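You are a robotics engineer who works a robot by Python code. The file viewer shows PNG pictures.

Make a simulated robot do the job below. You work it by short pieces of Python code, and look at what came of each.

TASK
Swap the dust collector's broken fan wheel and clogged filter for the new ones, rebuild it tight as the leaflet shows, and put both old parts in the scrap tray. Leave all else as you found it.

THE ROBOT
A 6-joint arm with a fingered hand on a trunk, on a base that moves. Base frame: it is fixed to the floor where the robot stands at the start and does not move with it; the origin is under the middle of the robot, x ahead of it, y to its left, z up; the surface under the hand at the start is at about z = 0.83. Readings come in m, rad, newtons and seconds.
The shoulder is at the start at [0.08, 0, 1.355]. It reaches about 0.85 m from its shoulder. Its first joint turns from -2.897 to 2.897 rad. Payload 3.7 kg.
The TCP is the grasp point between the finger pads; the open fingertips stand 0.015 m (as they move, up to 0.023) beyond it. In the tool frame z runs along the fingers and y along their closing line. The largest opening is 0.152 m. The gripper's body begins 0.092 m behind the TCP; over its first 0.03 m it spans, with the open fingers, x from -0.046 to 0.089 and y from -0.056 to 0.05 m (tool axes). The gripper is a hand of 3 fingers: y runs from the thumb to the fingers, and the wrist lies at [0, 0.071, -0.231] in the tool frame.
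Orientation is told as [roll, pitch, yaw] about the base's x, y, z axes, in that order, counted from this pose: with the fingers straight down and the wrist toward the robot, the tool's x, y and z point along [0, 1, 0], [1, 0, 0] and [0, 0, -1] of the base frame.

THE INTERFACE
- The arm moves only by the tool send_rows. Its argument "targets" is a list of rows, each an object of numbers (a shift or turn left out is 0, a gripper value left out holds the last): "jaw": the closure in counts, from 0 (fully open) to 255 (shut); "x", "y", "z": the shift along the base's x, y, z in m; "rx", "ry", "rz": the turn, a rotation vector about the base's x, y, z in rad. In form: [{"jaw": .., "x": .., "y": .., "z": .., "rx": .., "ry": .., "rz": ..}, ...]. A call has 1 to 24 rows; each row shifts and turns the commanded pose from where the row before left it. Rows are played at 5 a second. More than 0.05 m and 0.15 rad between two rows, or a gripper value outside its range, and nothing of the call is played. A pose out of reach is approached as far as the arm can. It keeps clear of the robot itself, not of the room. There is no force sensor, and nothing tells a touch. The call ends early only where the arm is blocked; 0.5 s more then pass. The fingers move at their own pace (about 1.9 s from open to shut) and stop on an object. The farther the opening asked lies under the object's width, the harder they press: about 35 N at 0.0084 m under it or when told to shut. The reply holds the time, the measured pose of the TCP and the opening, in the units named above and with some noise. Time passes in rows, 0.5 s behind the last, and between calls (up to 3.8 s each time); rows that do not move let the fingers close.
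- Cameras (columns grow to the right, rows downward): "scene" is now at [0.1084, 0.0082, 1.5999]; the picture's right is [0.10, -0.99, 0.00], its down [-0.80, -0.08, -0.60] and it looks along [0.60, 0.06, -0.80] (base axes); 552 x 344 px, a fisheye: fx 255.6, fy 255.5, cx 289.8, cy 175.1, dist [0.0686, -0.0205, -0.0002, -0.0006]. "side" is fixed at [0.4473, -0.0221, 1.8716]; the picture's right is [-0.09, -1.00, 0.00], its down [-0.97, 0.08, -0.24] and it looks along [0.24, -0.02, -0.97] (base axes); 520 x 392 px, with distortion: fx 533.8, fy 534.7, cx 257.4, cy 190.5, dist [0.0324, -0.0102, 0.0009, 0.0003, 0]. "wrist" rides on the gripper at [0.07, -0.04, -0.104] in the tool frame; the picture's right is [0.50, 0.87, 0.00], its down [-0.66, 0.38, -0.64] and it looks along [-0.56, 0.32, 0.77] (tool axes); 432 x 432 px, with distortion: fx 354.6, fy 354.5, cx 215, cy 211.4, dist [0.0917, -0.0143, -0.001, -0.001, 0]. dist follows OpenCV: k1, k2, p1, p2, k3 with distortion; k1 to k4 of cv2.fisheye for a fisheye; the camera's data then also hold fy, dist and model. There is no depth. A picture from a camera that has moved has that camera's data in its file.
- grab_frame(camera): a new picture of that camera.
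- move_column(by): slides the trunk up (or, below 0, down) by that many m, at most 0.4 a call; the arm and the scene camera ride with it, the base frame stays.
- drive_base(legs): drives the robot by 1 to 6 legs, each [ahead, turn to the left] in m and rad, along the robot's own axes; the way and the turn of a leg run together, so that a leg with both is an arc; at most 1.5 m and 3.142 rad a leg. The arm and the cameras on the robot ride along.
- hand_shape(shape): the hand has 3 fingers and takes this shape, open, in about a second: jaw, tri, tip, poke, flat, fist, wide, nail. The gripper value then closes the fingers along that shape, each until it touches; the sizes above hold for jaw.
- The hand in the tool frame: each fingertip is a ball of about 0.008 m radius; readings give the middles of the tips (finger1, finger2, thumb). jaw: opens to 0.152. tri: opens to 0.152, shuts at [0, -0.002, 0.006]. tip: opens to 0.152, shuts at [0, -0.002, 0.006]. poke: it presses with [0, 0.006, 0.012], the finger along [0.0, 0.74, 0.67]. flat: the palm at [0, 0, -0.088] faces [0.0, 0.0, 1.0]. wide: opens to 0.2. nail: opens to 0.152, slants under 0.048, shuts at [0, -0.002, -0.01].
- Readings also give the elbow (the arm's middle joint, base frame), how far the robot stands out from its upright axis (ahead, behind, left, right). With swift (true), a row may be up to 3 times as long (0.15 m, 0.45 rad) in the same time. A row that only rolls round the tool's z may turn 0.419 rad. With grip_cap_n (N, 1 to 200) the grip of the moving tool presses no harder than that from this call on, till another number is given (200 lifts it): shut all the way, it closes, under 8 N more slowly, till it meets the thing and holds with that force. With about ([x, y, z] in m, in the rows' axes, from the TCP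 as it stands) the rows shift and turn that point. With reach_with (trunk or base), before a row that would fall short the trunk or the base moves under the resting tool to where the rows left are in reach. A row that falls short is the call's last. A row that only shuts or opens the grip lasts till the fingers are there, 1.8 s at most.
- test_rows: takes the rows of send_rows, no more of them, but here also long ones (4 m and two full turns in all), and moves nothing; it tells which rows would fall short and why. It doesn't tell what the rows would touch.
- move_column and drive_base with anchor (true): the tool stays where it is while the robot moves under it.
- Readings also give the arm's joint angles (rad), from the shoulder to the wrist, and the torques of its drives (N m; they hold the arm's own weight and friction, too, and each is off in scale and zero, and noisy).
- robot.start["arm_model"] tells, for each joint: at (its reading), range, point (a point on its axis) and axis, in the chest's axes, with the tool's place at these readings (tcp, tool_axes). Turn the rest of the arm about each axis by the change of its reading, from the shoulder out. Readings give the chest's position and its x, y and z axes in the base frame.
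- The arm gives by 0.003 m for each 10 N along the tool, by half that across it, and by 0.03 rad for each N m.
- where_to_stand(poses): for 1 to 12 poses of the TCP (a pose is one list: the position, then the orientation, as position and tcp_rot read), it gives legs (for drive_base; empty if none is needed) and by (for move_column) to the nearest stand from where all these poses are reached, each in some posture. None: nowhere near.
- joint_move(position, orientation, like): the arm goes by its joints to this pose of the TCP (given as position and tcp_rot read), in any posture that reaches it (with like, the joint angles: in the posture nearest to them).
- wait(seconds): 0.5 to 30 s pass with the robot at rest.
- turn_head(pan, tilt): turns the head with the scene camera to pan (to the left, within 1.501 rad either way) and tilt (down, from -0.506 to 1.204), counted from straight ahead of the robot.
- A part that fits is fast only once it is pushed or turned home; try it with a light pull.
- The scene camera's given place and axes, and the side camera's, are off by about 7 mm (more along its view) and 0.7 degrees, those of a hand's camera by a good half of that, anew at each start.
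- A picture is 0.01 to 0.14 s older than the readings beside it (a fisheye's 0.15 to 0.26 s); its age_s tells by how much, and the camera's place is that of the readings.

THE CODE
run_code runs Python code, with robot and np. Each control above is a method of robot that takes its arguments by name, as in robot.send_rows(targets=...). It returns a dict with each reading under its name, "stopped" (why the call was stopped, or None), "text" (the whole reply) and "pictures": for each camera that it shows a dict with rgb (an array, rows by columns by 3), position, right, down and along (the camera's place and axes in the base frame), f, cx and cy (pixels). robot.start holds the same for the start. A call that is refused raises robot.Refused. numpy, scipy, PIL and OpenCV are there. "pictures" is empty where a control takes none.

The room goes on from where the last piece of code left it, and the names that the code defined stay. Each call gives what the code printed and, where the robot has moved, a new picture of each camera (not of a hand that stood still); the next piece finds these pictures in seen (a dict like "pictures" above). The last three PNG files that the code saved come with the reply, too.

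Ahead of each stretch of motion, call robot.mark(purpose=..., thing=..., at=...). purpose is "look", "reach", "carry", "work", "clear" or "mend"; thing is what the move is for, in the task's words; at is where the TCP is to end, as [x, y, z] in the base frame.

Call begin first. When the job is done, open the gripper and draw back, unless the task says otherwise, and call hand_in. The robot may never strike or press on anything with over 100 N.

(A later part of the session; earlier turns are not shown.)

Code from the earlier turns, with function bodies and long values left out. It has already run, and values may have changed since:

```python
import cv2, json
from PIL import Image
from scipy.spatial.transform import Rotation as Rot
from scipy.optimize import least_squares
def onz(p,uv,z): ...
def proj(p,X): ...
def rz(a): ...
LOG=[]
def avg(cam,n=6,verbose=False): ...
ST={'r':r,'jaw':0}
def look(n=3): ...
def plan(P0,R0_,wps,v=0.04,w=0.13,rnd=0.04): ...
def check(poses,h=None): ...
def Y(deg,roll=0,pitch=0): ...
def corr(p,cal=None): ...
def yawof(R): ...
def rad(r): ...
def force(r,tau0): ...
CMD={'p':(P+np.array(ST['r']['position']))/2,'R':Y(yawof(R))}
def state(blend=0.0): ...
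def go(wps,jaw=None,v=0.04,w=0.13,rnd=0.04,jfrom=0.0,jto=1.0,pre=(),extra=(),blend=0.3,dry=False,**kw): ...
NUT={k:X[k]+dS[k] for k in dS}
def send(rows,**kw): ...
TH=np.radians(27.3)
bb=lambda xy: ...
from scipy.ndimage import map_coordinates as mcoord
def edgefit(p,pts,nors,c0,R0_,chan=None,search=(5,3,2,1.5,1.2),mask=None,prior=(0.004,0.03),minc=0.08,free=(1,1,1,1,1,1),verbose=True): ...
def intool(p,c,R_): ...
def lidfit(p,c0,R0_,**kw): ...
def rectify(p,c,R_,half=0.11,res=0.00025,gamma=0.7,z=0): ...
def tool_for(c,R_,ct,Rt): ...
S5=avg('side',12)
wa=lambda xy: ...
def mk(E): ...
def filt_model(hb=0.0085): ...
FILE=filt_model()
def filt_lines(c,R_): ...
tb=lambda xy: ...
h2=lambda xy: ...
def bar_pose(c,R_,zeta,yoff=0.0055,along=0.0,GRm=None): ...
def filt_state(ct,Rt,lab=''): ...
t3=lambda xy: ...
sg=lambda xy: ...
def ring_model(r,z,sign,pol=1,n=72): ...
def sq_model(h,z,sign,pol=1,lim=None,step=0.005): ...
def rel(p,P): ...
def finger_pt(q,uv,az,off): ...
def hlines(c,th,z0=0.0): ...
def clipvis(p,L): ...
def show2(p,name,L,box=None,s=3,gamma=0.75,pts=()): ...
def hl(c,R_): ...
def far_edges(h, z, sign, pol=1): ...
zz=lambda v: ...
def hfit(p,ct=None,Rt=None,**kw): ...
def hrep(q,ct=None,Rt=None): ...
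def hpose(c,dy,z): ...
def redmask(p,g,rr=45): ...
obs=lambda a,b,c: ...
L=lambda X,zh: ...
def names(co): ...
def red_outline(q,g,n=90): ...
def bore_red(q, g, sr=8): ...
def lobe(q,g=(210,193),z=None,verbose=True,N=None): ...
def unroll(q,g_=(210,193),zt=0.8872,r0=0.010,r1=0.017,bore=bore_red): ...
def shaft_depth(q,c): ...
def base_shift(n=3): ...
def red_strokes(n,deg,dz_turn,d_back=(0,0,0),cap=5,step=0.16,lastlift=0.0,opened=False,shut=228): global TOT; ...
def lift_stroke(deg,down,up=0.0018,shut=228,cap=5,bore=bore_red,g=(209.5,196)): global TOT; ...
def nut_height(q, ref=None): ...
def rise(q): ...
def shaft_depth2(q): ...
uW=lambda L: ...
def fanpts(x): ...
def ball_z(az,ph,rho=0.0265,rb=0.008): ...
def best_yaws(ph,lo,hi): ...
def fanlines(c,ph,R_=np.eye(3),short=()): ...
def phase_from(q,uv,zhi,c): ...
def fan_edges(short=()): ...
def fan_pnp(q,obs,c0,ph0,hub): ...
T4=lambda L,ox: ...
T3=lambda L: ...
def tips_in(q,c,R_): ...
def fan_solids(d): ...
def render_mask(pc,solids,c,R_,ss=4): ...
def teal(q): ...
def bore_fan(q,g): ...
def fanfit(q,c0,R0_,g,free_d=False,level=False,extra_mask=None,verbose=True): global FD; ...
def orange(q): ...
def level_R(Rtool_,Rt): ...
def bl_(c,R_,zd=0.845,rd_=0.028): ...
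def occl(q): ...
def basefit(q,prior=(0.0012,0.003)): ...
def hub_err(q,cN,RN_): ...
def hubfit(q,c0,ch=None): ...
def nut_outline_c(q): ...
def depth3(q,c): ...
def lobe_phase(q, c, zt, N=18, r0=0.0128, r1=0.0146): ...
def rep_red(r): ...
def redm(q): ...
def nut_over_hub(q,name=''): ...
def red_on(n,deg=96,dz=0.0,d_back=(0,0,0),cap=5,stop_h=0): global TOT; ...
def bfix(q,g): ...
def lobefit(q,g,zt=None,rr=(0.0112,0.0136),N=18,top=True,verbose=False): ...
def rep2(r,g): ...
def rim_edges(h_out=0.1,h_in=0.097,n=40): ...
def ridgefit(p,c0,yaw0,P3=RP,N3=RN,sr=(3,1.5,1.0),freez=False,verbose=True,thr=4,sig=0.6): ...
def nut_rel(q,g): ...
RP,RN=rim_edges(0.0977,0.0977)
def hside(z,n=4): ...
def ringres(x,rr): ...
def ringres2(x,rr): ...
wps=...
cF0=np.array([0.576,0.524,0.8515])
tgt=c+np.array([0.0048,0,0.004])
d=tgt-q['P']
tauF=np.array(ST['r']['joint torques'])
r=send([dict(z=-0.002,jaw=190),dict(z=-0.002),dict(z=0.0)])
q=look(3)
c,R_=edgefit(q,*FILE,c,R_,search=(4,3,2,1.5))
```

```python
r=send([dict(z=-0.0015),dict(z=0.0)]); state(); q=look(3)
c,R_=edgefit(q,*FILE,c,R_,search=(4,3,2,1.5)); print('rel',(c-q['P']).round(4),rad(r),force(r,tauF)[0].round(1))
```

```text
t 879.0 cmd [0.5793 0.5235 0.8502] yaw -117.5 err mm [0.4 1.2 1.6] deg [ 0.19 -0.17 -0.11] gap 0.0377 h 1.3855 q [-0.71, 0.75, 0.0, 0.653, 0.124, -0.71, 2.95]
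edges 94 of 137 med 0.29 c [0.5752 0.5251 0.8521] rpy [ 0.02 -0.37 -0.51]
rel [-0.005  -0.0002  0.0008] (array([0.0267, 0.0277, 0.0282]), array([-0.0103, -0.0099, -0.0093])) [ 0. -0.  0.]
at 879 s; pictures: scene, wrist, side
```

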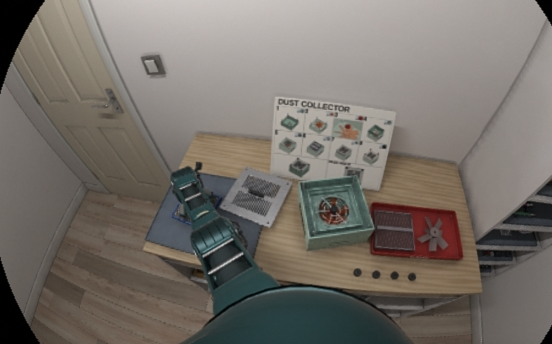

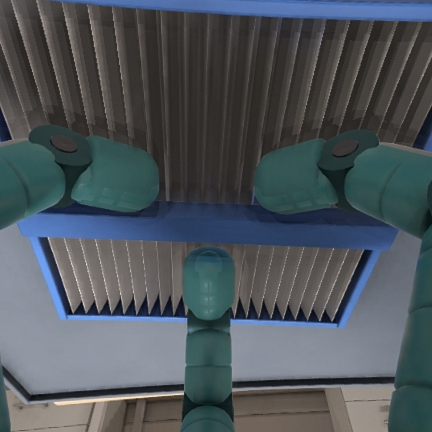

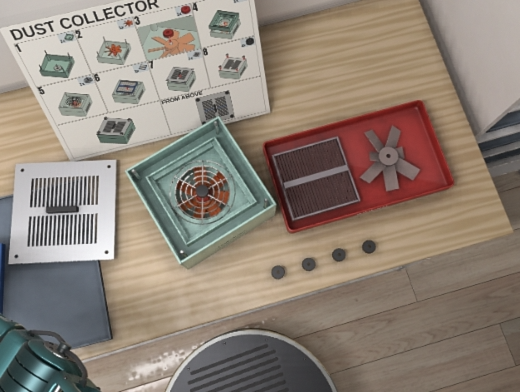

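```python
r=send([dict(jaw=250),dict(z=0.0),dict(z=0.0),dict(z=0.0)],grip_cap_n=7); q=look(3)
c,R_=edgefit(q,*FILE,c,R_,search=(7,5,3,2,1.5)); print('rel',(c-q['P']).round(4),rad(r),r['finger_gap']); ctF,RtF=intool(q,c,R_); qg=q
robot.mark(purpose="carry",thing="new filter",at=[0.70,0.064,0.93])
if r['finger_gap']<0.026:
    r=send([dict(z=0.002),dict(z=0.004),dict(z=0.004),dict(z=0.002)]); state()
    q=look(3); c,R_=edgefit(q,*FILE,q['P']+q['R']@ctF,q['R']@RtF,search=(7,5,3,2,1.5)); a,b=intool(q,c,R_); print('in tool mm',((a-ctF)*1000).round(2),np.degrees(Rot.from_matrix(b@RtF.T).as_rotvec()).round(2),rad(r),r['finger_gap'])
Image.fromarray(np.hstack([show2(x,None,[],(100,130,320,330),4,0.8) for x in (qg,q)])).save('w.png')
```

```text
edges 79 of 107 med 0.2 c [0.5746 0.5248 0.8517] rpy [ 0.06 -0.14 -0.45]
rel [-0.0059 -0.0006  0.0006] (array([0.0147, 0.0191, 0.0145]), array([-0.0099, -0.0098, -0.0095])) 0.0156
t 881.6 cmd [0.5793 0.5235 0.8622] yaw -117.5 err mm [-0.6  0.8  0.7] deg [ 0.19 -0.02 -0.13] gap 0.0081 h 1.3854 q [-0.71, 0.728, 0.0, 0.742, 0.115, -0.777, 2.962]
edges 27 of 75 med 0.15 c [0.5749 0.5271 0.8618] rpy [ 0.5  -0.09  3.44]
in tool mm [ 0.19 -4.52  1.62] [ 0.36 -0.17 -3.79] (array([0.008 , 0.0116, 0.0091]), array([-0.0125, -0.0129, -0.0117])) 0.0081
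at 882 s; pictures: scene, wrist, side, w.png
```

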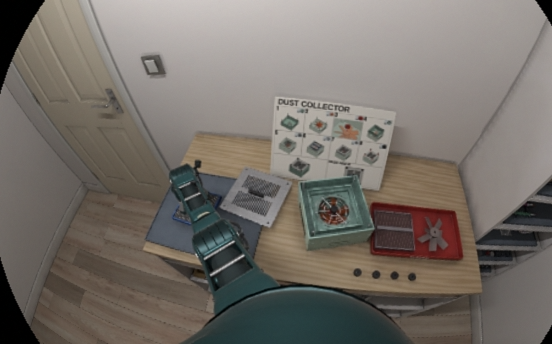

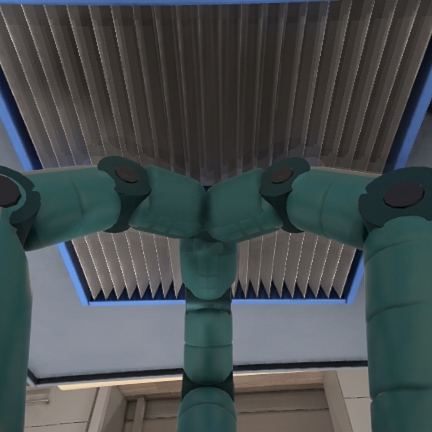

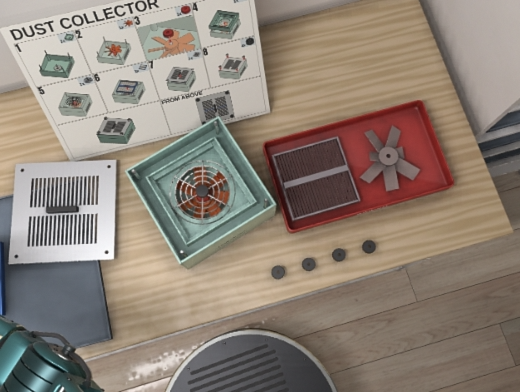

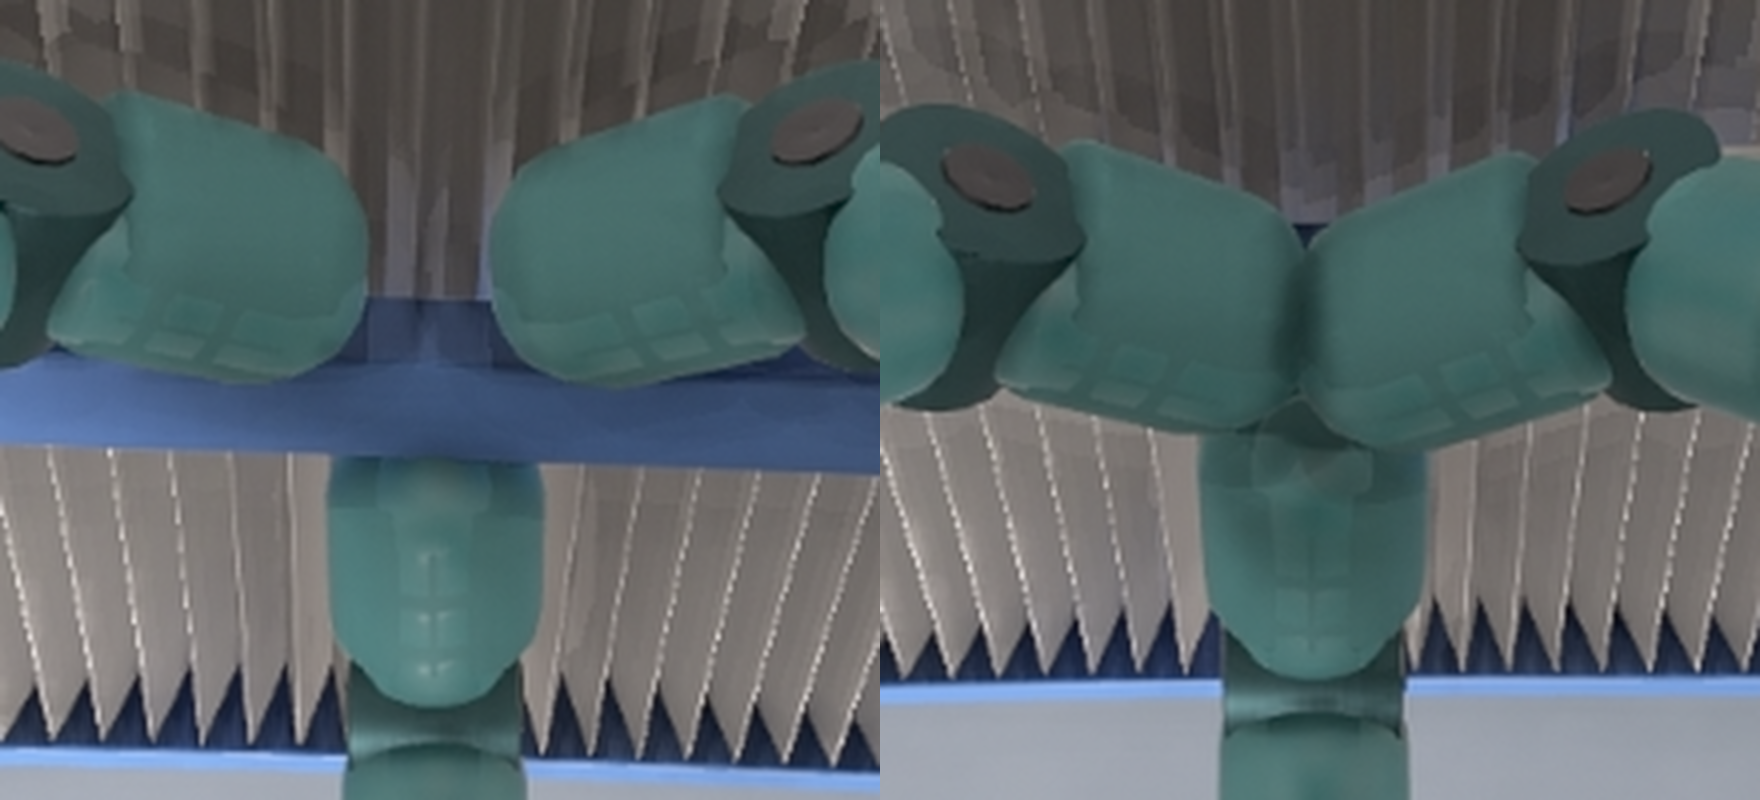

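```python
q=look(4)
c,R_=edgefit(q,*FILE,np.array([0.575,0.526,0.852]),rz(np.radians(3.4)),search=(7,5,3,2,1.5)); print('rel',(c-q['P']).round(4),rad(ST['r']))
show2(q,'w.png',filt_lines(c,R_),(0,0,432,432),2.2,0.8)
for i in range(96,120):
    x=LOG[i]; print(i,x['P'].round(4),'%.0f'%yawof(x['R']),np.hypot(x['tips'][:,0],x['tips'][:,1]).round(4),x['tips'][:,2],x['gap'])
```

```text
edges 50 of 93 med 0.11 c [0.5643 0.5242 0.8474] rpy [ 0.79 -1.53  2.55]
rel [-0.0142  0.0003 -0.0154] (array([0.008 , 0.0116, 0.0091]), array([-0.0125, -0.0129, -0.0117]))
96 [0.6938 0.0664 0.9682] -123 [0.0179 0.0092 0.0093] [0.0066 0.0062 0.0043] 0.0113
97 [0.6934 0.0646 0.993 ] -123 [0.0199 0.0086 0.0086] [0.0068 0.0061 0.0029] 0.0117
98 [0.6902 0.3386 0.8952] -63 [0.0199 0.0086 0.0082] [0.0068 0.0061 0.0025] 0.0117
99 [0.6931 0.3378 0.8654] -64 [0.0199 0.0086 0.0082] [0.0068 0.0061 0.0025] 0.0117
100 [0.6913 0.3358 0.8635] -64 [0.0199 0.0086 0.0082] [0.0068 0.0061 0.0025] 0.0115
101 [0.6923 0.3366 0.8663] -63 [0.0262 0.0276 0.0266] [0.0066 0.0062 0.0064] 0.0391
102 [0.6915 0.0582 0.978 ] -153 [0.0342 0.0351 0.0352] [0.0054 0.0055 0.0064] 0.0532
103 [0.6929 0.0604 0.946 ] -152 [0.0342 0.0351 0.0352] [0.0054 0.0055 0.0064] 0.0536
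104 [0.6929 0.0604 0.9457] -152 [0.0342 0.0351 0.0352] [0.0054 0.0055 0.0064] 0.0538
105 [0.6927 0.061  0.9456] -153 [0.0303 0.0296 0.0235] [0.0056 0.0069 0.0065] 0.0393
106 [0.6918 0.0613 0.9467] -152 [0.0147 0.0145 0.0202] [0.0068 0.0064 0.0063] 0.0165
107 [0.6927 0.0607 0.9529] -152 [0.0086 0.008  0.0202] [0.0044 0.0042 0.0063] 0.0137
108 [0.6911 0.0582 1.004 ] -152 [0.0086 0.008  0.0202] [0.0044 0.0042 0.0063] 0.0133
109 [ 0.7114 -0.1624  0.8766] -169 [0.0069 0.0062 0.0088] [0.0065 0.0076 0.0055] 0.0
110 [ 0.7125 -0.163   0.8759] -169 [0.0069 0.0062 0.007 ] [0.0065 0.0076 0.0061] 0.0
111 [ 0.712  -0.1614  0.8773] -169 [0.0069 0.0062 0.007 ] [0.0065 0.0076 0.0061] 0.0
112 [ 0.7207 -0.1393  0.8939] -157 [0.022  0.0218 0.0218] [0.006  0.0055 0.006 ] 0.0277
113 [ 0.7191 -0.1377  0.8797] -157 [0.022  0.0218 0.0218] [0.006  0.0055 0.006 ] 0.028
114 [ 0.7192 -0.1379  0.8792] -157 [0.0143 0.0138 0.0164] [0.0047 0.0045 0.0059] 0.0192
115 [ 0.7167 -0.1626  0.8718] -169 [0.0151 0.0138 0.0164] [0.0052 0.0045 0.0059] 0.0185
116 [ 0.7168 -0.1627  0.8719] -169 [0.0137 0.014  0.0164] [0.005  0.0042 0.0059] 0.0185
117 [ 0.7168 -0.1627  0.872 ] -169 [0.0155 0.0138 0.0164] [0.004  0.0052 0.0059] 0.0178
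118 [ 0.7153 -0.1606  0.8649] -169 [0.0155 0.0138 0.0164] [0.004  0.0052 0.0059] 0.0178
119 [ 0.7147 -0.1606  0.8655] -169 [0.0219 0.0224 0.0229] [0.0051 0.0058 0.0048] 0.0316
at 882 s; pictures: w.png
```

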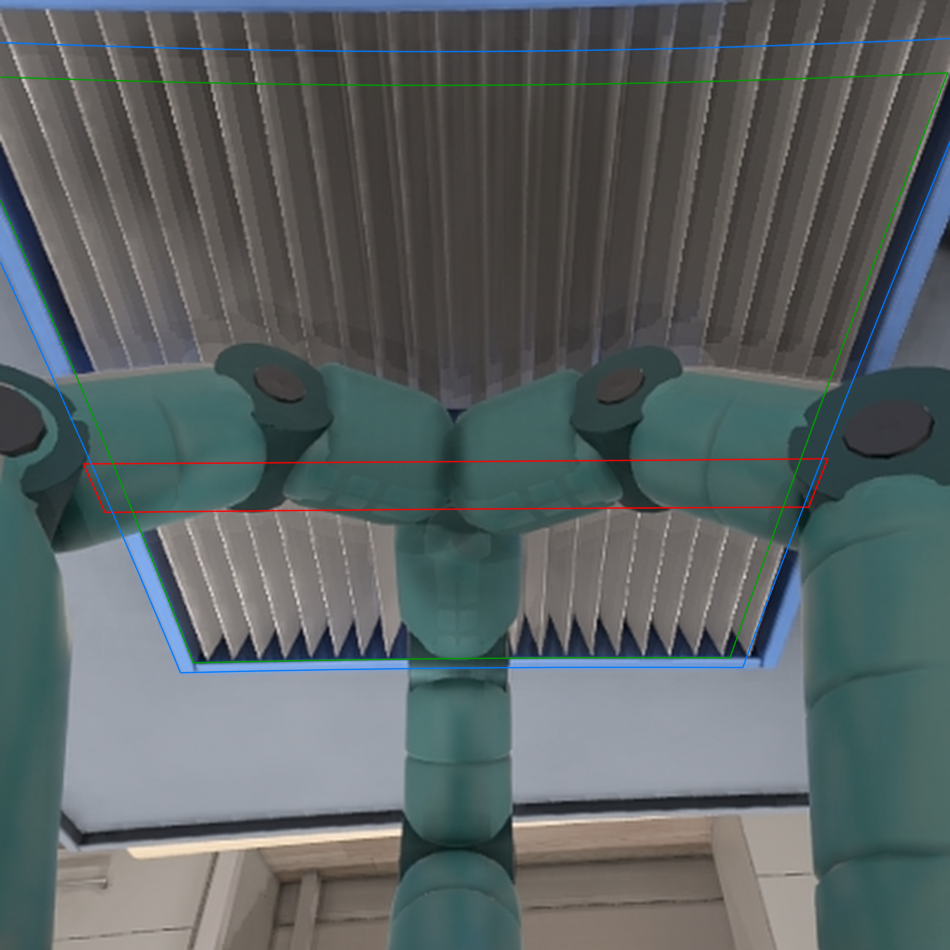

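```python
for x0 in (0.575,0.579,0.583):
    for z0 in (0.852,0.857,0.862):
        c,R_=edgefit(q,*FILE,np.array([x0,0.524,z0]),rz(np.radians(3)),search=(9,6,4,3,2,1.5))
c,R_=edgefit(q,*FILE,np.array([0.579,0.524,0.857]),rz(np.radians(3)),search=(9,6,4,3,2,1.5)); print(q['P'])
show2(q,'w.png',filt_lines(c,R_),(0,0,432,432),2.2,0.8)
```

```text
edges 70 of 70 med 0.11 c [0.5736 0.5221 0.8524] rpy [ 0.16 -0.09  3.44]
edges 70 of 70 med 0.12 c [0.5736 0.522  0.8524] rpy [ 0.16 -0.09  3.44]
edges 16 of 92 med 0.12 c [0.5726 0.527  0.8612] rpy [-0.01  0.86  2.9 ]
edges 70 of 70 med 0.11 c [0.5736 0.5221 0.8524] rpy [ 0.16 -0.09  3.44]
edges 38 of 50 med 0.11 c [0.5791 0.5246 0.8565] rpy [0.29 0.02 3.25]
edges 39 of 51 med 0.09 c [0.58   0.5253 0.8574] rpy [ 0.19 -0.1   3.39]
edges 24 of 50 med 0.19 c [0.5831 0.5229 0.8523] rpy [-0.13 -0.22  3.38]
edges 39 of 50 med 0.11 c [0.5815 0.5255 0.858 ] rpy [0.41 0.35 3.12]
edges 38 of 48 med 0.09 c [0.5834 0.5268 0.8598] rpy [0.29 0.   3.3 ]
edges 38 of 50 med 0.11 c [0.5791 0.5246 0.8565] rpy [0.29 0.02 3.25]
[0.5786 0.5238 0.8628]
at 882 s; pictures: w.png
```

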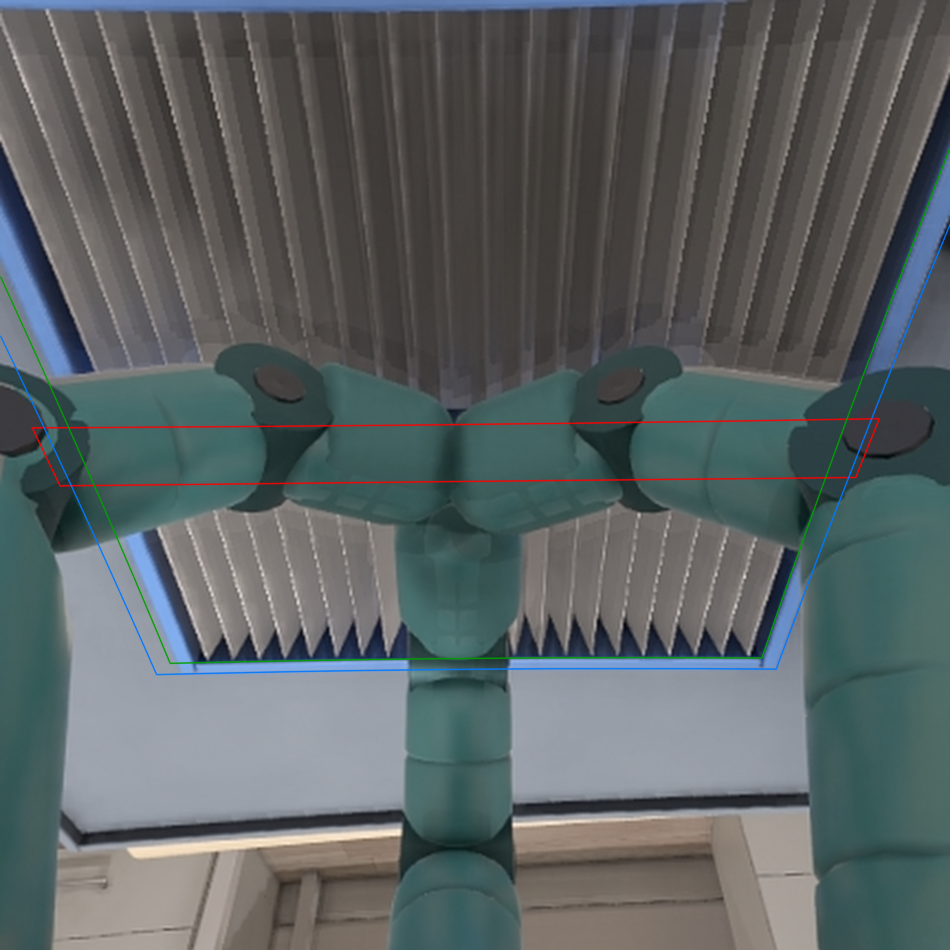

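```python
robot.mark(purpose="mend",thing="new filter (regrip)",at=[0.58,0.5222,0.8502])
r=send([dict(jaw=192),dict(x=0.0006,y=-0.0013,z=-0.004,rz=np.radians(0.9)),dict(z=-0.004),dict(z=-0.003),dict(z=-0.001),dict(z=0.0)],grip_cap_n=7); state(); q=look(3)
c,R_=edgefit(q,*FILE,np.array([0.5745,0.5235,0.852]),rz(np.radians(3.4)),search=(7,5,3,2,1.5)); print('rel',(c-q['P']).round(4),rad(r),force(r,tauF)[0].round(1))
show2(q,'w.png',filt_lines(c,R_),(0,0,432,432),2.2,0.8)
```

```text
t 884.0 cmd [0.5799 0.5222 0.8502] yaw -116.6 err mm [ 0.7 -0.3  0.1] deg [ 0.05 -0.14 -0.15] gap 0.0363 h 1.3855 q [-0.707, 0.747, 0.0, 0.661, 0.141, -0.717, 2.922]
edges 93 of 146 med 0.18 c [0.5752 0.5229 0.8525] rpy [-0.15 -0.96  3.53]
rel [-0.0055  0.0007  0.0021] (array([0.0265, 0.0268, 0.0265]), array([-0.0102, -0.0102, -0.0097])) [-0.5 -0.6  0.9]
at 884 s; pictures: scene, wrist, side, w.png
```

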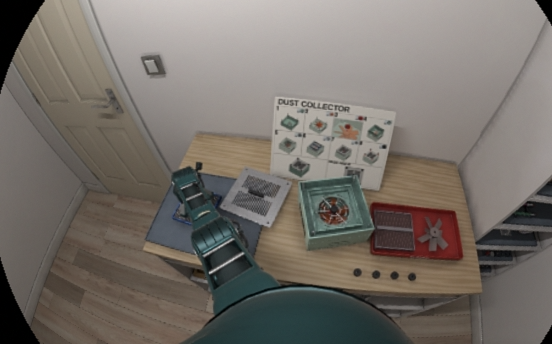

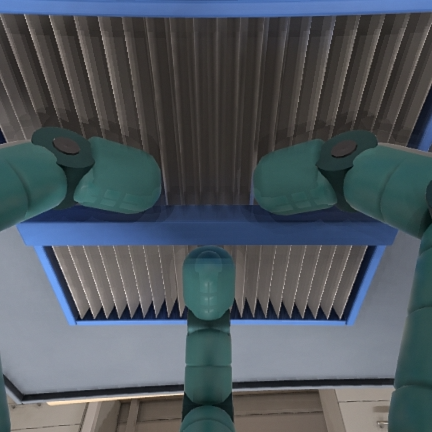

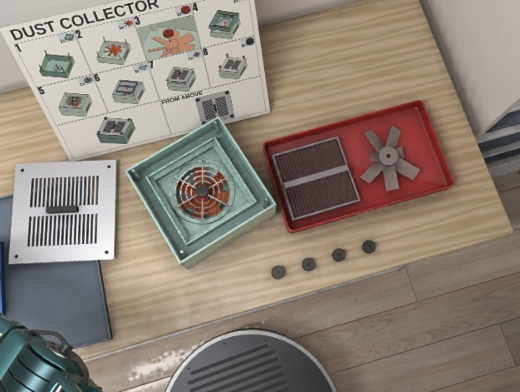

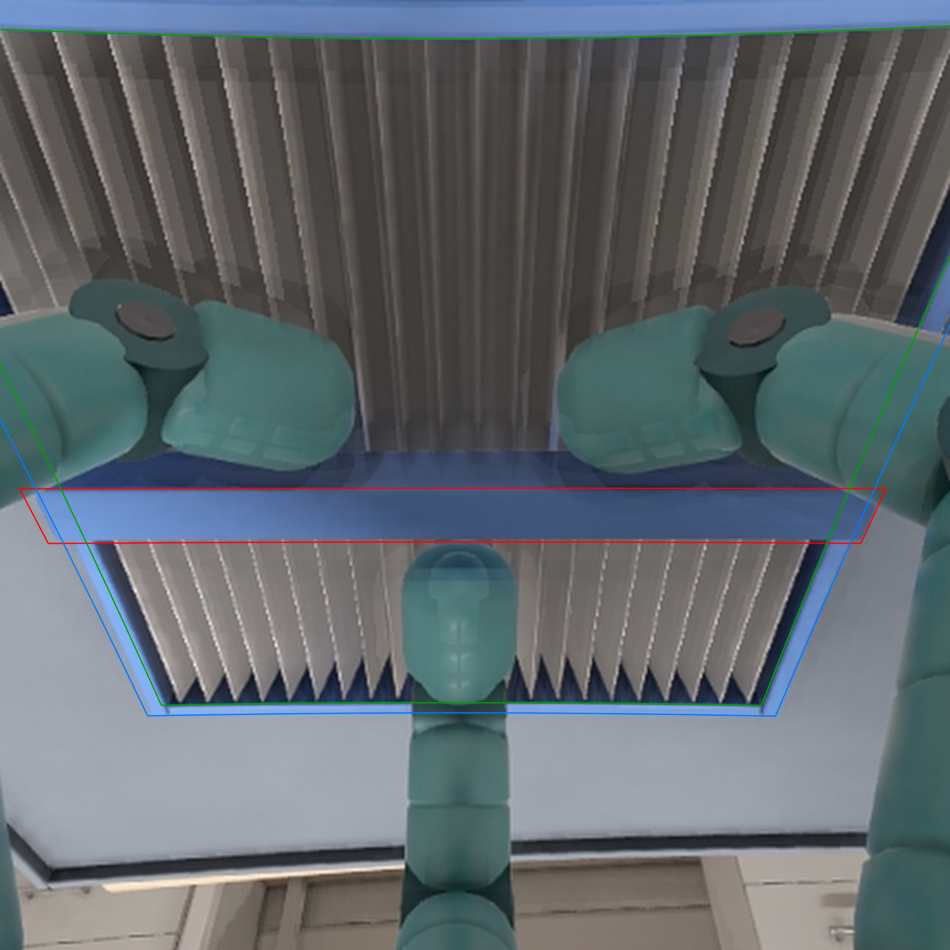

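```python
r=send([dict(z=-0.0006),dict(jaw=232)]+[dict(z=0.0)]*4,grip_cap_n=7); state(); q=look(3)
c,R_=edgefit(q,*FILE,c,R_,search=(5,3,2,1.5)); print('rel',(c-q['P']).round(4),rad(r),r['finger_gap'],force(r,tauF)[0].round(1)); ctF,RtF=intool(q,c,R_); qg=q
def frep(lab=''):
    q=look(3); c,R_=edgefit(q,*FILE,q['P']+q['R']@ctN[0],q['R']@ctN[1],search=(6,4,3,2,1.5)); a,b=intool(q,c,R_); ctN[0],ctN[1]=a,b
    print(lab,'in tool mm',((a-ctF)*1000).round(2),np.degrees(Rot.from_matrix(b@RtF.T).as_rotvec()).round(2),rad(ST['r']),ST['r']['finger_gap']); return q,c,R_
ctN=[ctF.copy(),RtF.copy()]
robot.mark(purpose="carry",thing="new filter",at=[0.70,0.064,0.93])
r=send([dict(z=0.001),dict(z=0.002),dict(z=0.003),dict(z=0.003),dict(z=0.001)]); state(); q,c,R_=frep()
Image.fromarray(np.hstack([show2(x,None,[],(100,130,320,330),4,0.8) for x in (qg,q)])).save('w.png')
```

```text
t 885.5 cmd [0.5799 0.5222 0.8496] yaw -116.6 err mm [ 0.2 -0.2  0.3] deg [ 0.09 -0.12 -0.18] gap 0.0194 h 1.3855 q [-0.707, 0.749, 0.0, 0.654, 0.141, -0.714, 2.922]
edges 81 of 106 med 0.2 c [0.5747 0.523  0.852 ] rpy [ 0.15 -0.11  2.26]
rel [-0.0055  0.0001  0.002 ] (array([0.0156, 0.0178, 0.016 ]), array([-0.0122, -0.011 , -0.0106])) 0.0194 [-1.2 -1.4  3.1]
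t 886.7 cmd [0.5799 0.5222 0.8596] yaw -116.6 err mm [0.6 0.3 1.7] deg [ 0.08 -0.13 -0.15] gap 0.019 h 1.3854 q [-0.707, 0.73, 0.0, 0.731, 0.133, -0.771, 2.934]
edges 84 of 107 med 0.2 c [0.5745 0.5216 0.8628] rpy [0.83 0.88 2.31]
 in tool mm [-0.04  0.1   0.28] [ 0.11 -1.2   0.01] (array([0.0156, 0.0178, 0.016 ]), array([-0.0122, -0.011 , -0.0106])) 0.019
at 887 s; pictures: scene, wrist, side, w.png
```

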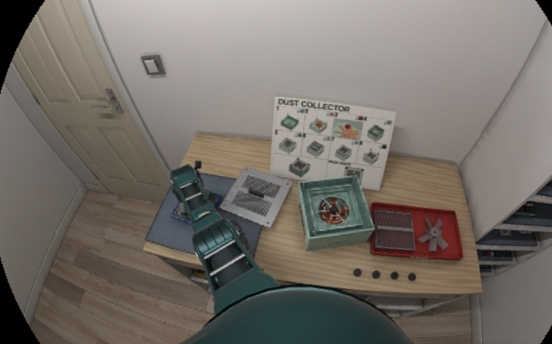

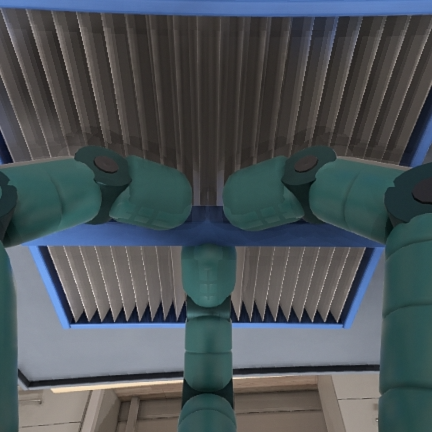

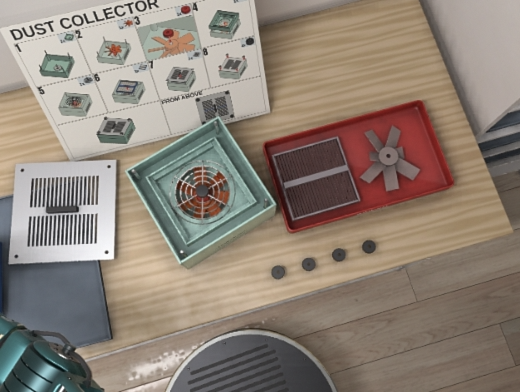

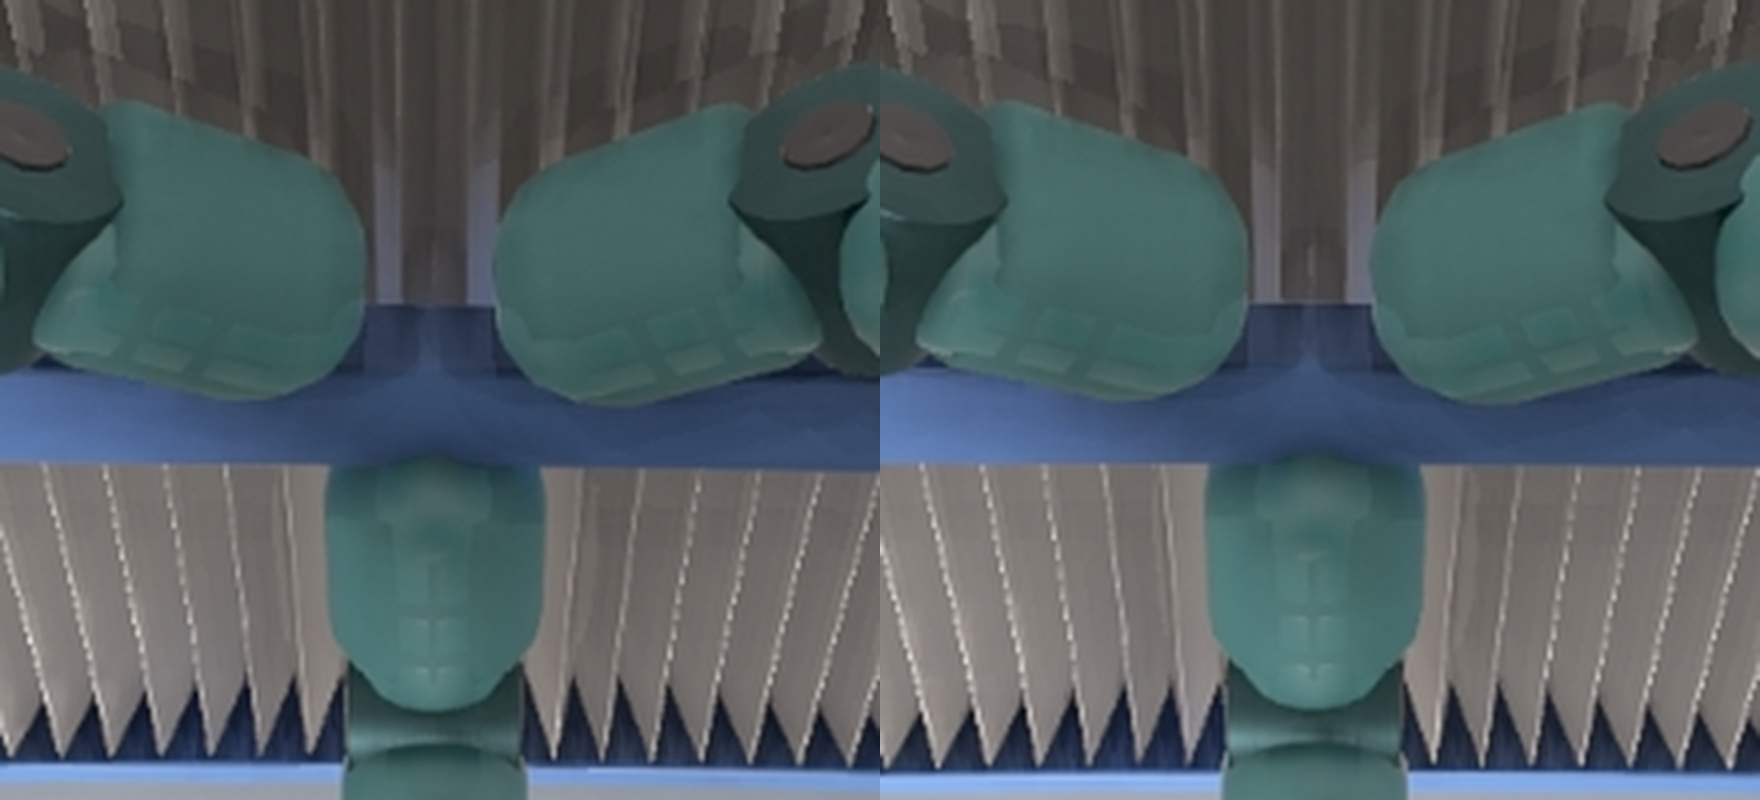

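```python
ST['r']=robot.wait(seconds=4); q,c,R_=frep('after 4 s')
print(Rot.from_matrix(R_).as_euler('xyz',degrees=True))
```

```text
edges 85 of 107 med 0.21 c [0.5743 0.5216 0.8625] rpy [0.81 0.92 2.32]
after 4 s in tool mm [-0.05  0.13  0.31] [ 0.11 -1.21 -0.01] (array([0.0156, 0.0178, 0.016 ]), array([-0.0122, -0.011 , -0.0106])) 0.019
[0.8081 0.9226 2.3222]
at 891 s; pictures: scene, wrist, side
```

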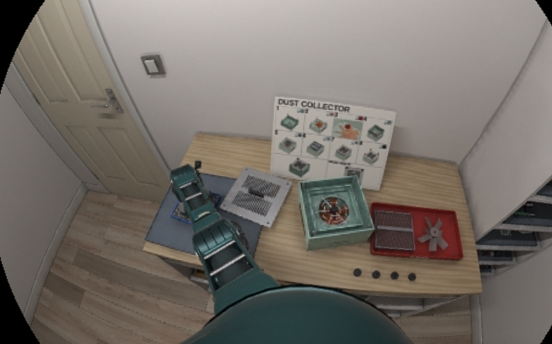

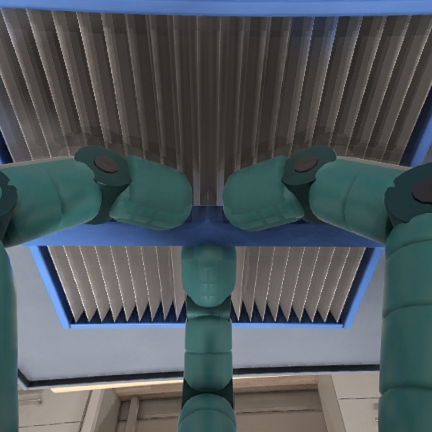

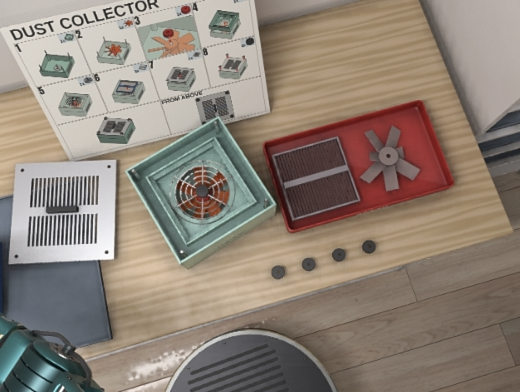

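```python
from scipy.interpolate import PchipInterpolator
def smooth_rows(wps,n=24,ramp=0.28,rnd=0.03):
    """wps: list of (pos,R); dense rounded path, resampled with eased ends"""
    poses=[(CMD['p'].copy(),CMD['R'].copy())]+plan(CMD['p'].copy(),CMD['R'].copy(),wps,v=0.002,w=0.008,rnd=rnd)
    P_=np.array([p for p,_ in poses]); rv=np.array([Rot.from_matrix(R@CMD['R'].T).as_rotvec() for _,R in poses])
    ds=np.hypot(np.linalg.norm(np.diff(P_,axis=0),axis=1),0.15*np.linalg.norm(np.diff(rv,axis=0),axis=1)); s=np.r_[0,np.cumsum(ds)]
    t=(np.arange(n)+0.5)/n; v=np.minimum(1,np.minimum(t,1-t)/ramp); v=np.sin(v*np.pi/2)**1.3; u=np.r_[0,np.cumsum(v)]/v.sum()*s[-1]
    Pn=np.stack([np.interp(u,s,P_[:,k]) for k in range(3)],1); Rn=[Rot.from_rotvec([np.interp(x,s,rv[:,k]) for k in range(3)]).as_matrix()@CMD['R'] for x in u]
    rows=[]
    for i in range(n):
        d=Pn[i+1]-Pn[i]; w=Rot.from_matrix(Rn[i+1]@Rn[i].T).as_rotvec(); rows.append(dict(x=d[0],y=d[1],z=d[2],rx=w[0],ry=w[1],rz=w[2]))
    ps=list(zip(Pn[1:],Rn[1:])); print('reach',check(ps),'max step',np.linalg.norm(np.diff(Pn,axis=0),axis=1).max().round(4))
    return rows,ps
HCn=np.array([0.6974,0.0621])
Pf,Rf=tool_for((*HCn,0.947),rz(TH),*ctN); print(Pf,yawof(Rf))
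wps=[((0.584,0.515,0.93),Y(-113)),((0.625,0.36,0.986),Y(-108)),((Pf[0],Pf[1],0.984),rz(np.radians(-9))@Rf),(tuple(Pf),Rf)]
rows,ps=smooth_rows(wps,24,rnd=0.03)
for p,R in ps:
    cc=p+R@ctN[0]; Rr=R@ctN[1]; loc=np.array([Rr.T@(np.r_[NUT[k][:2],0.9545]-cc) for k in NUT]); near=(np.abs(loc[:,:2]).max(1)<0.08)
    print(p.round(3),'%.0f'%yawof(R),'studs under' if near.any() else '', (-(loc[near,2]).min()-0.0155).round(4) if near.any() else '')
```

```text
[0.7025 0.0645 0.9454] -91.76671197717835
reach ######################## max step 0.0317
[0.58  0.522 0.862] -117  
[0.58  0.521 0.869] -116  
[0.581 0.52  0.884] -115  
[0.582 0.518 0.904] -114  
[0.585 0.511 0.929] -113  
[0.592 0.484 0.941] -112  
[0.6   0.456 0.951] -111  
[0.607 0.427 0.962] -110  
[0.615 0.398 0.972] -109  
[0.623 0.369 0.983] -108  
[0.631 0.339 0.986] -107  
[0.639 0.308 0.986] -107  
[0.647 0.277 0.985] -106  
[0.655 0.247 0.985] -105  
[0.663 0.216 0.985] -104 studs under 0.0157
[0.671 0.186 0.985] -104 studs under 0.0159
[0.679 0.155 0.985] -103 studs under 0.0159
[0.687 0.124 0.984] -102 studs under 0.0159
[0.694 0.095 0.984] -102 studs under 0.0158
[0.701 0.07  0.982] -101  
[0.702 0.064 0.966] -97  
[0.702 0.064 0.954] -94  
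[0.702 0.064 0.947] -92  
[0.702 0.064 0.945] -92
at 891 s; pictures: none, as the robot has not moved
```

```python
r=send(rows); state(); q,c,R_=frep('over pocket'); Sx=avg('side',6)
show2(q,'w.png',filt_lines(c,R_)+hl(np.array([0.6975,0.062,0.9405]),rz(TH))[:3],(0,0,432,432),2.2,0.8)
show2(Sx,'s.png',[],(110,100,300,290),5,0.8)
```

```text
t 895.8 cmd [0.7025 0.0645 0.9454] yaw -91.8 err mm [ 0.9  0.1 -0.4] deg [ 0.13  0.19 -0.42] gap 0.0184 h 1.3854 q [0.36, 0.489, 0.0, 1.504, 0.75, -1.922, 1.789]
edges 88 of 107 med 0.12 c [0.6992 0.0624 0.9469] rpy [ 0.21  0.05 26.96]
over pocket in tool mm [-0.05 -0.38 -0.09] [ 0.11 -1.09 -0.08] (array([0.0156, 0.0178, 0.016 ]), array([-0.0122, -0.011 , -0.0106])) 0.0184
at 896 s; pictures: scene, wrist, side, w.png, s.png
```

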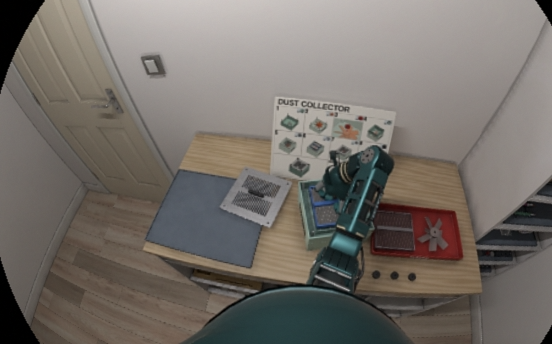

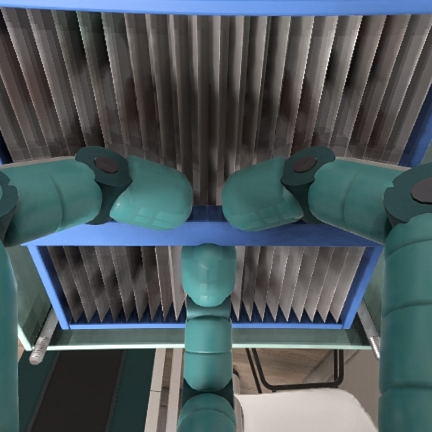

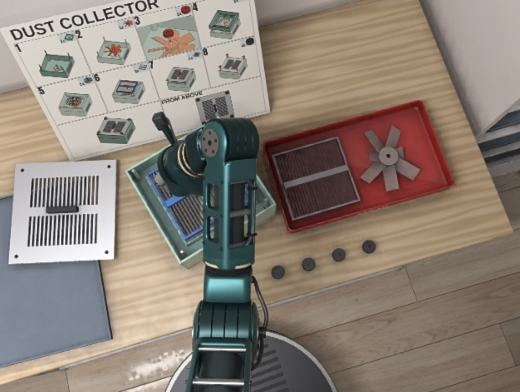

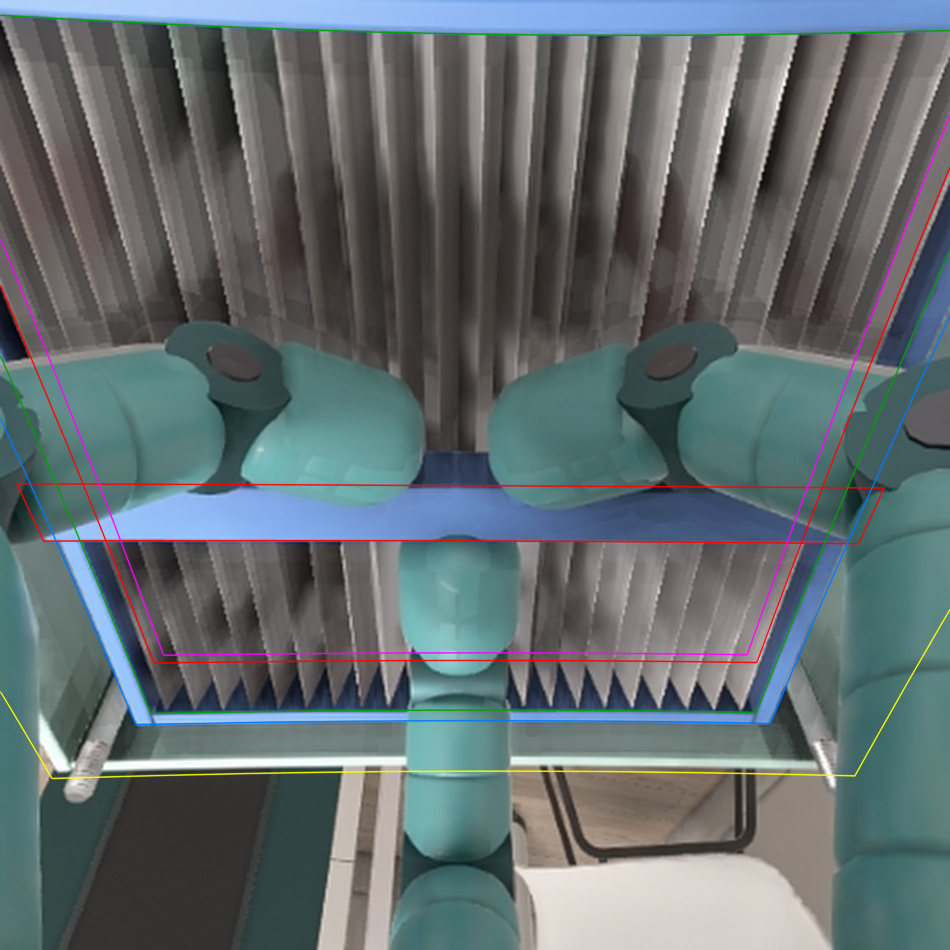

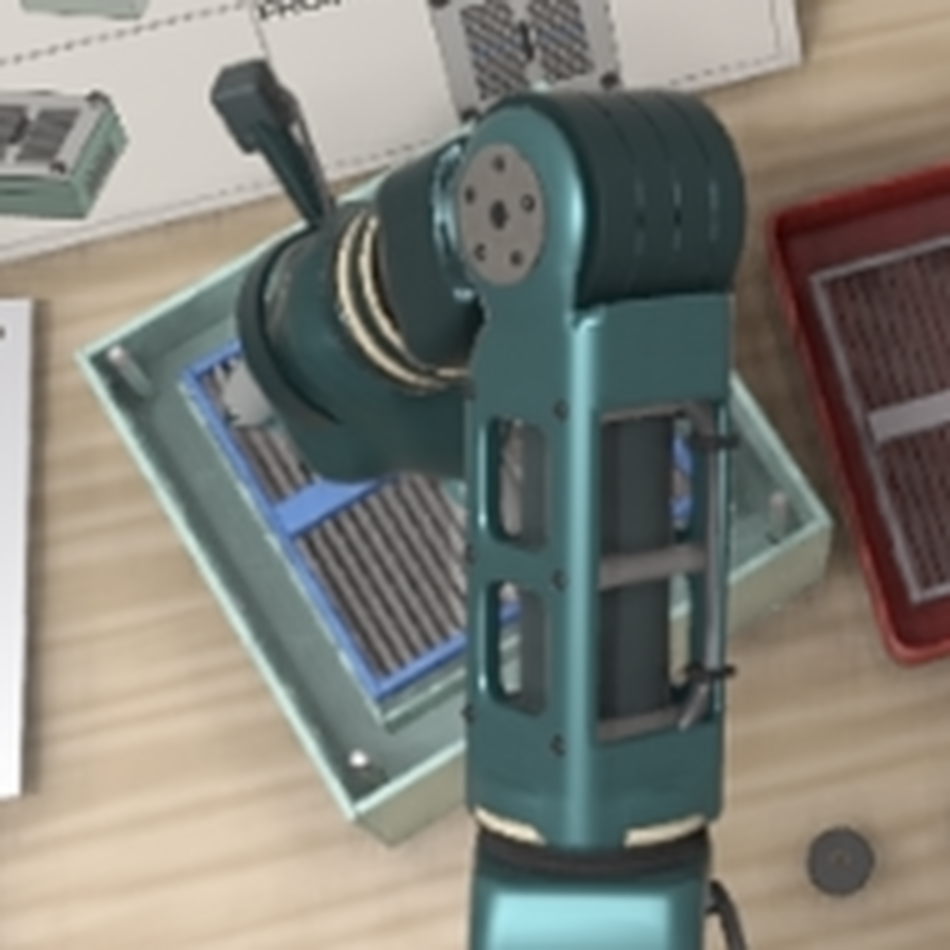

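```python
def bluefit(p,c0,yaw0,h=0.068,chan=lambda f:f[...,2]-f[...,0],thr=12,freez=False):
    P3,N3=rim_edges(h,h,50); P3=P3*1.0; keep=np.abs((P3*N3[:,:3]).sum(1)); keep=(keep<0.064)&(keep>0.01); P3,N3=P3[keep],N3[keep]
    pc=corr(p); G=cv2.GaussianBlur(chan(p['fl'].astype(np.float32)),(0,0),0.5); x=np.r_[c0,yaw0]
    for s_ in (3,1.5,1.2):
        Xw=x[:3]+P3@rz(x[3]).T; u=proj(pc,Xw); t=proj(pc,Xw+1e-3*N3[:,:3]@rz(x[3]).T)-u; n=np.c_[t[:,1],-t[:,0]]; n/=np.linalg.norm(n,axis=1)[:,None]
        s=np.arange(-s_,s_+0.01,0.05); S=u[:,None]+s[None,:,None]*n[:,None]
        g=lambda d:mcoord(G,[S[...,1]+d*n[:,1:2],S[...,0]+d*n[:,0:1]],order=3)
        a=g(0)-(g(2)+g(-2))/2; k=a.argmax(1); ar=np.arange(len(k)); okk=(a.max(1)>thr)&(k>0)&(k<len(s)-1); tg=S[ar,k][okk]
        so=least_squares(lambda y:np.r_[((proj(pc,y[:3]+P3[okk]@rz(y[3]).T)-tg)*n[okk]).sum(1)/0.2,(y[2]-c0[2])/(0.01 if freez else 1e-5)],x,loss='cauchy',x_scale=0.001); x=so.x
    print('n',[int(okk[i*len(okk)//4:(i+1)*len(okk)//4].sum()) for i in range(4)],'med %.2f'%(np.median(np.abs(so.fun[:-1]))*0.2),x[:3].round(4),'yaw %.2f'%np.degrees(x[3])); return x
xh=ridgefit(Sx,np.array([0.6975,0.062,0.9403]),TH,RP,RN)
xf=bluefit(Sx,np.array([0.6985,0.0624,0.9472]),TH,chan=lambda f:f[...,2]); xf=bluefit(Sx,np.array([0.6985,0.0624,0.9472]),TH)
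# wrist: front rim and left rim of the housing
pc=corr(q)
for nm,u in (('rim outer corner FL',(52,772)),('rim mid',(400,769)),('rim mid2',(700,768)),('rim left',(40,727))):
    X_=onz(pc,np.array(u)/2.2-0.27,0.9405); print(nm,(rz(-TH)@(X_-c)).round(4))
for nm,u in (('FL',(79,793)),):
    X_=onz(pc,np.array(u)/2.2-0.27,0.9545); print(nm,(rz(-TH)@(X_-c)).round(4))
Image.fromarray(np.hstack([show2(x,None,[],(120,130,270,280),5,0.8) for x in (S5,Sx)])).save('s.png')
show2(q,'w.png',[],(0,280,432,380),4,0.8)
```

```text
ridge n 101 [30, 40, 19, 12] med 0.05 c [0.697  0.0618 0.9403] yaw 27.20
n [11, 21, 15, 7] med 0.17 [0.6972 0.0629 0.9472] yaw 26.65
n [5, 28, 13, 4] med 0.05 [0.697  0.0626 0.9472] yaw 26.84
rim outer corner FL [-0.099   0.0995 -0.0064]
rim mid [-0.1008  0.0148 -0.0064]
rim mid2 [-0.0997 -0.061  -0.0064]
rim left [-0.08    0.0964 -0.0064]
FL [-0.0838  0.0833  0.0076]
at 896 s; pictures: s.png, w.png
```

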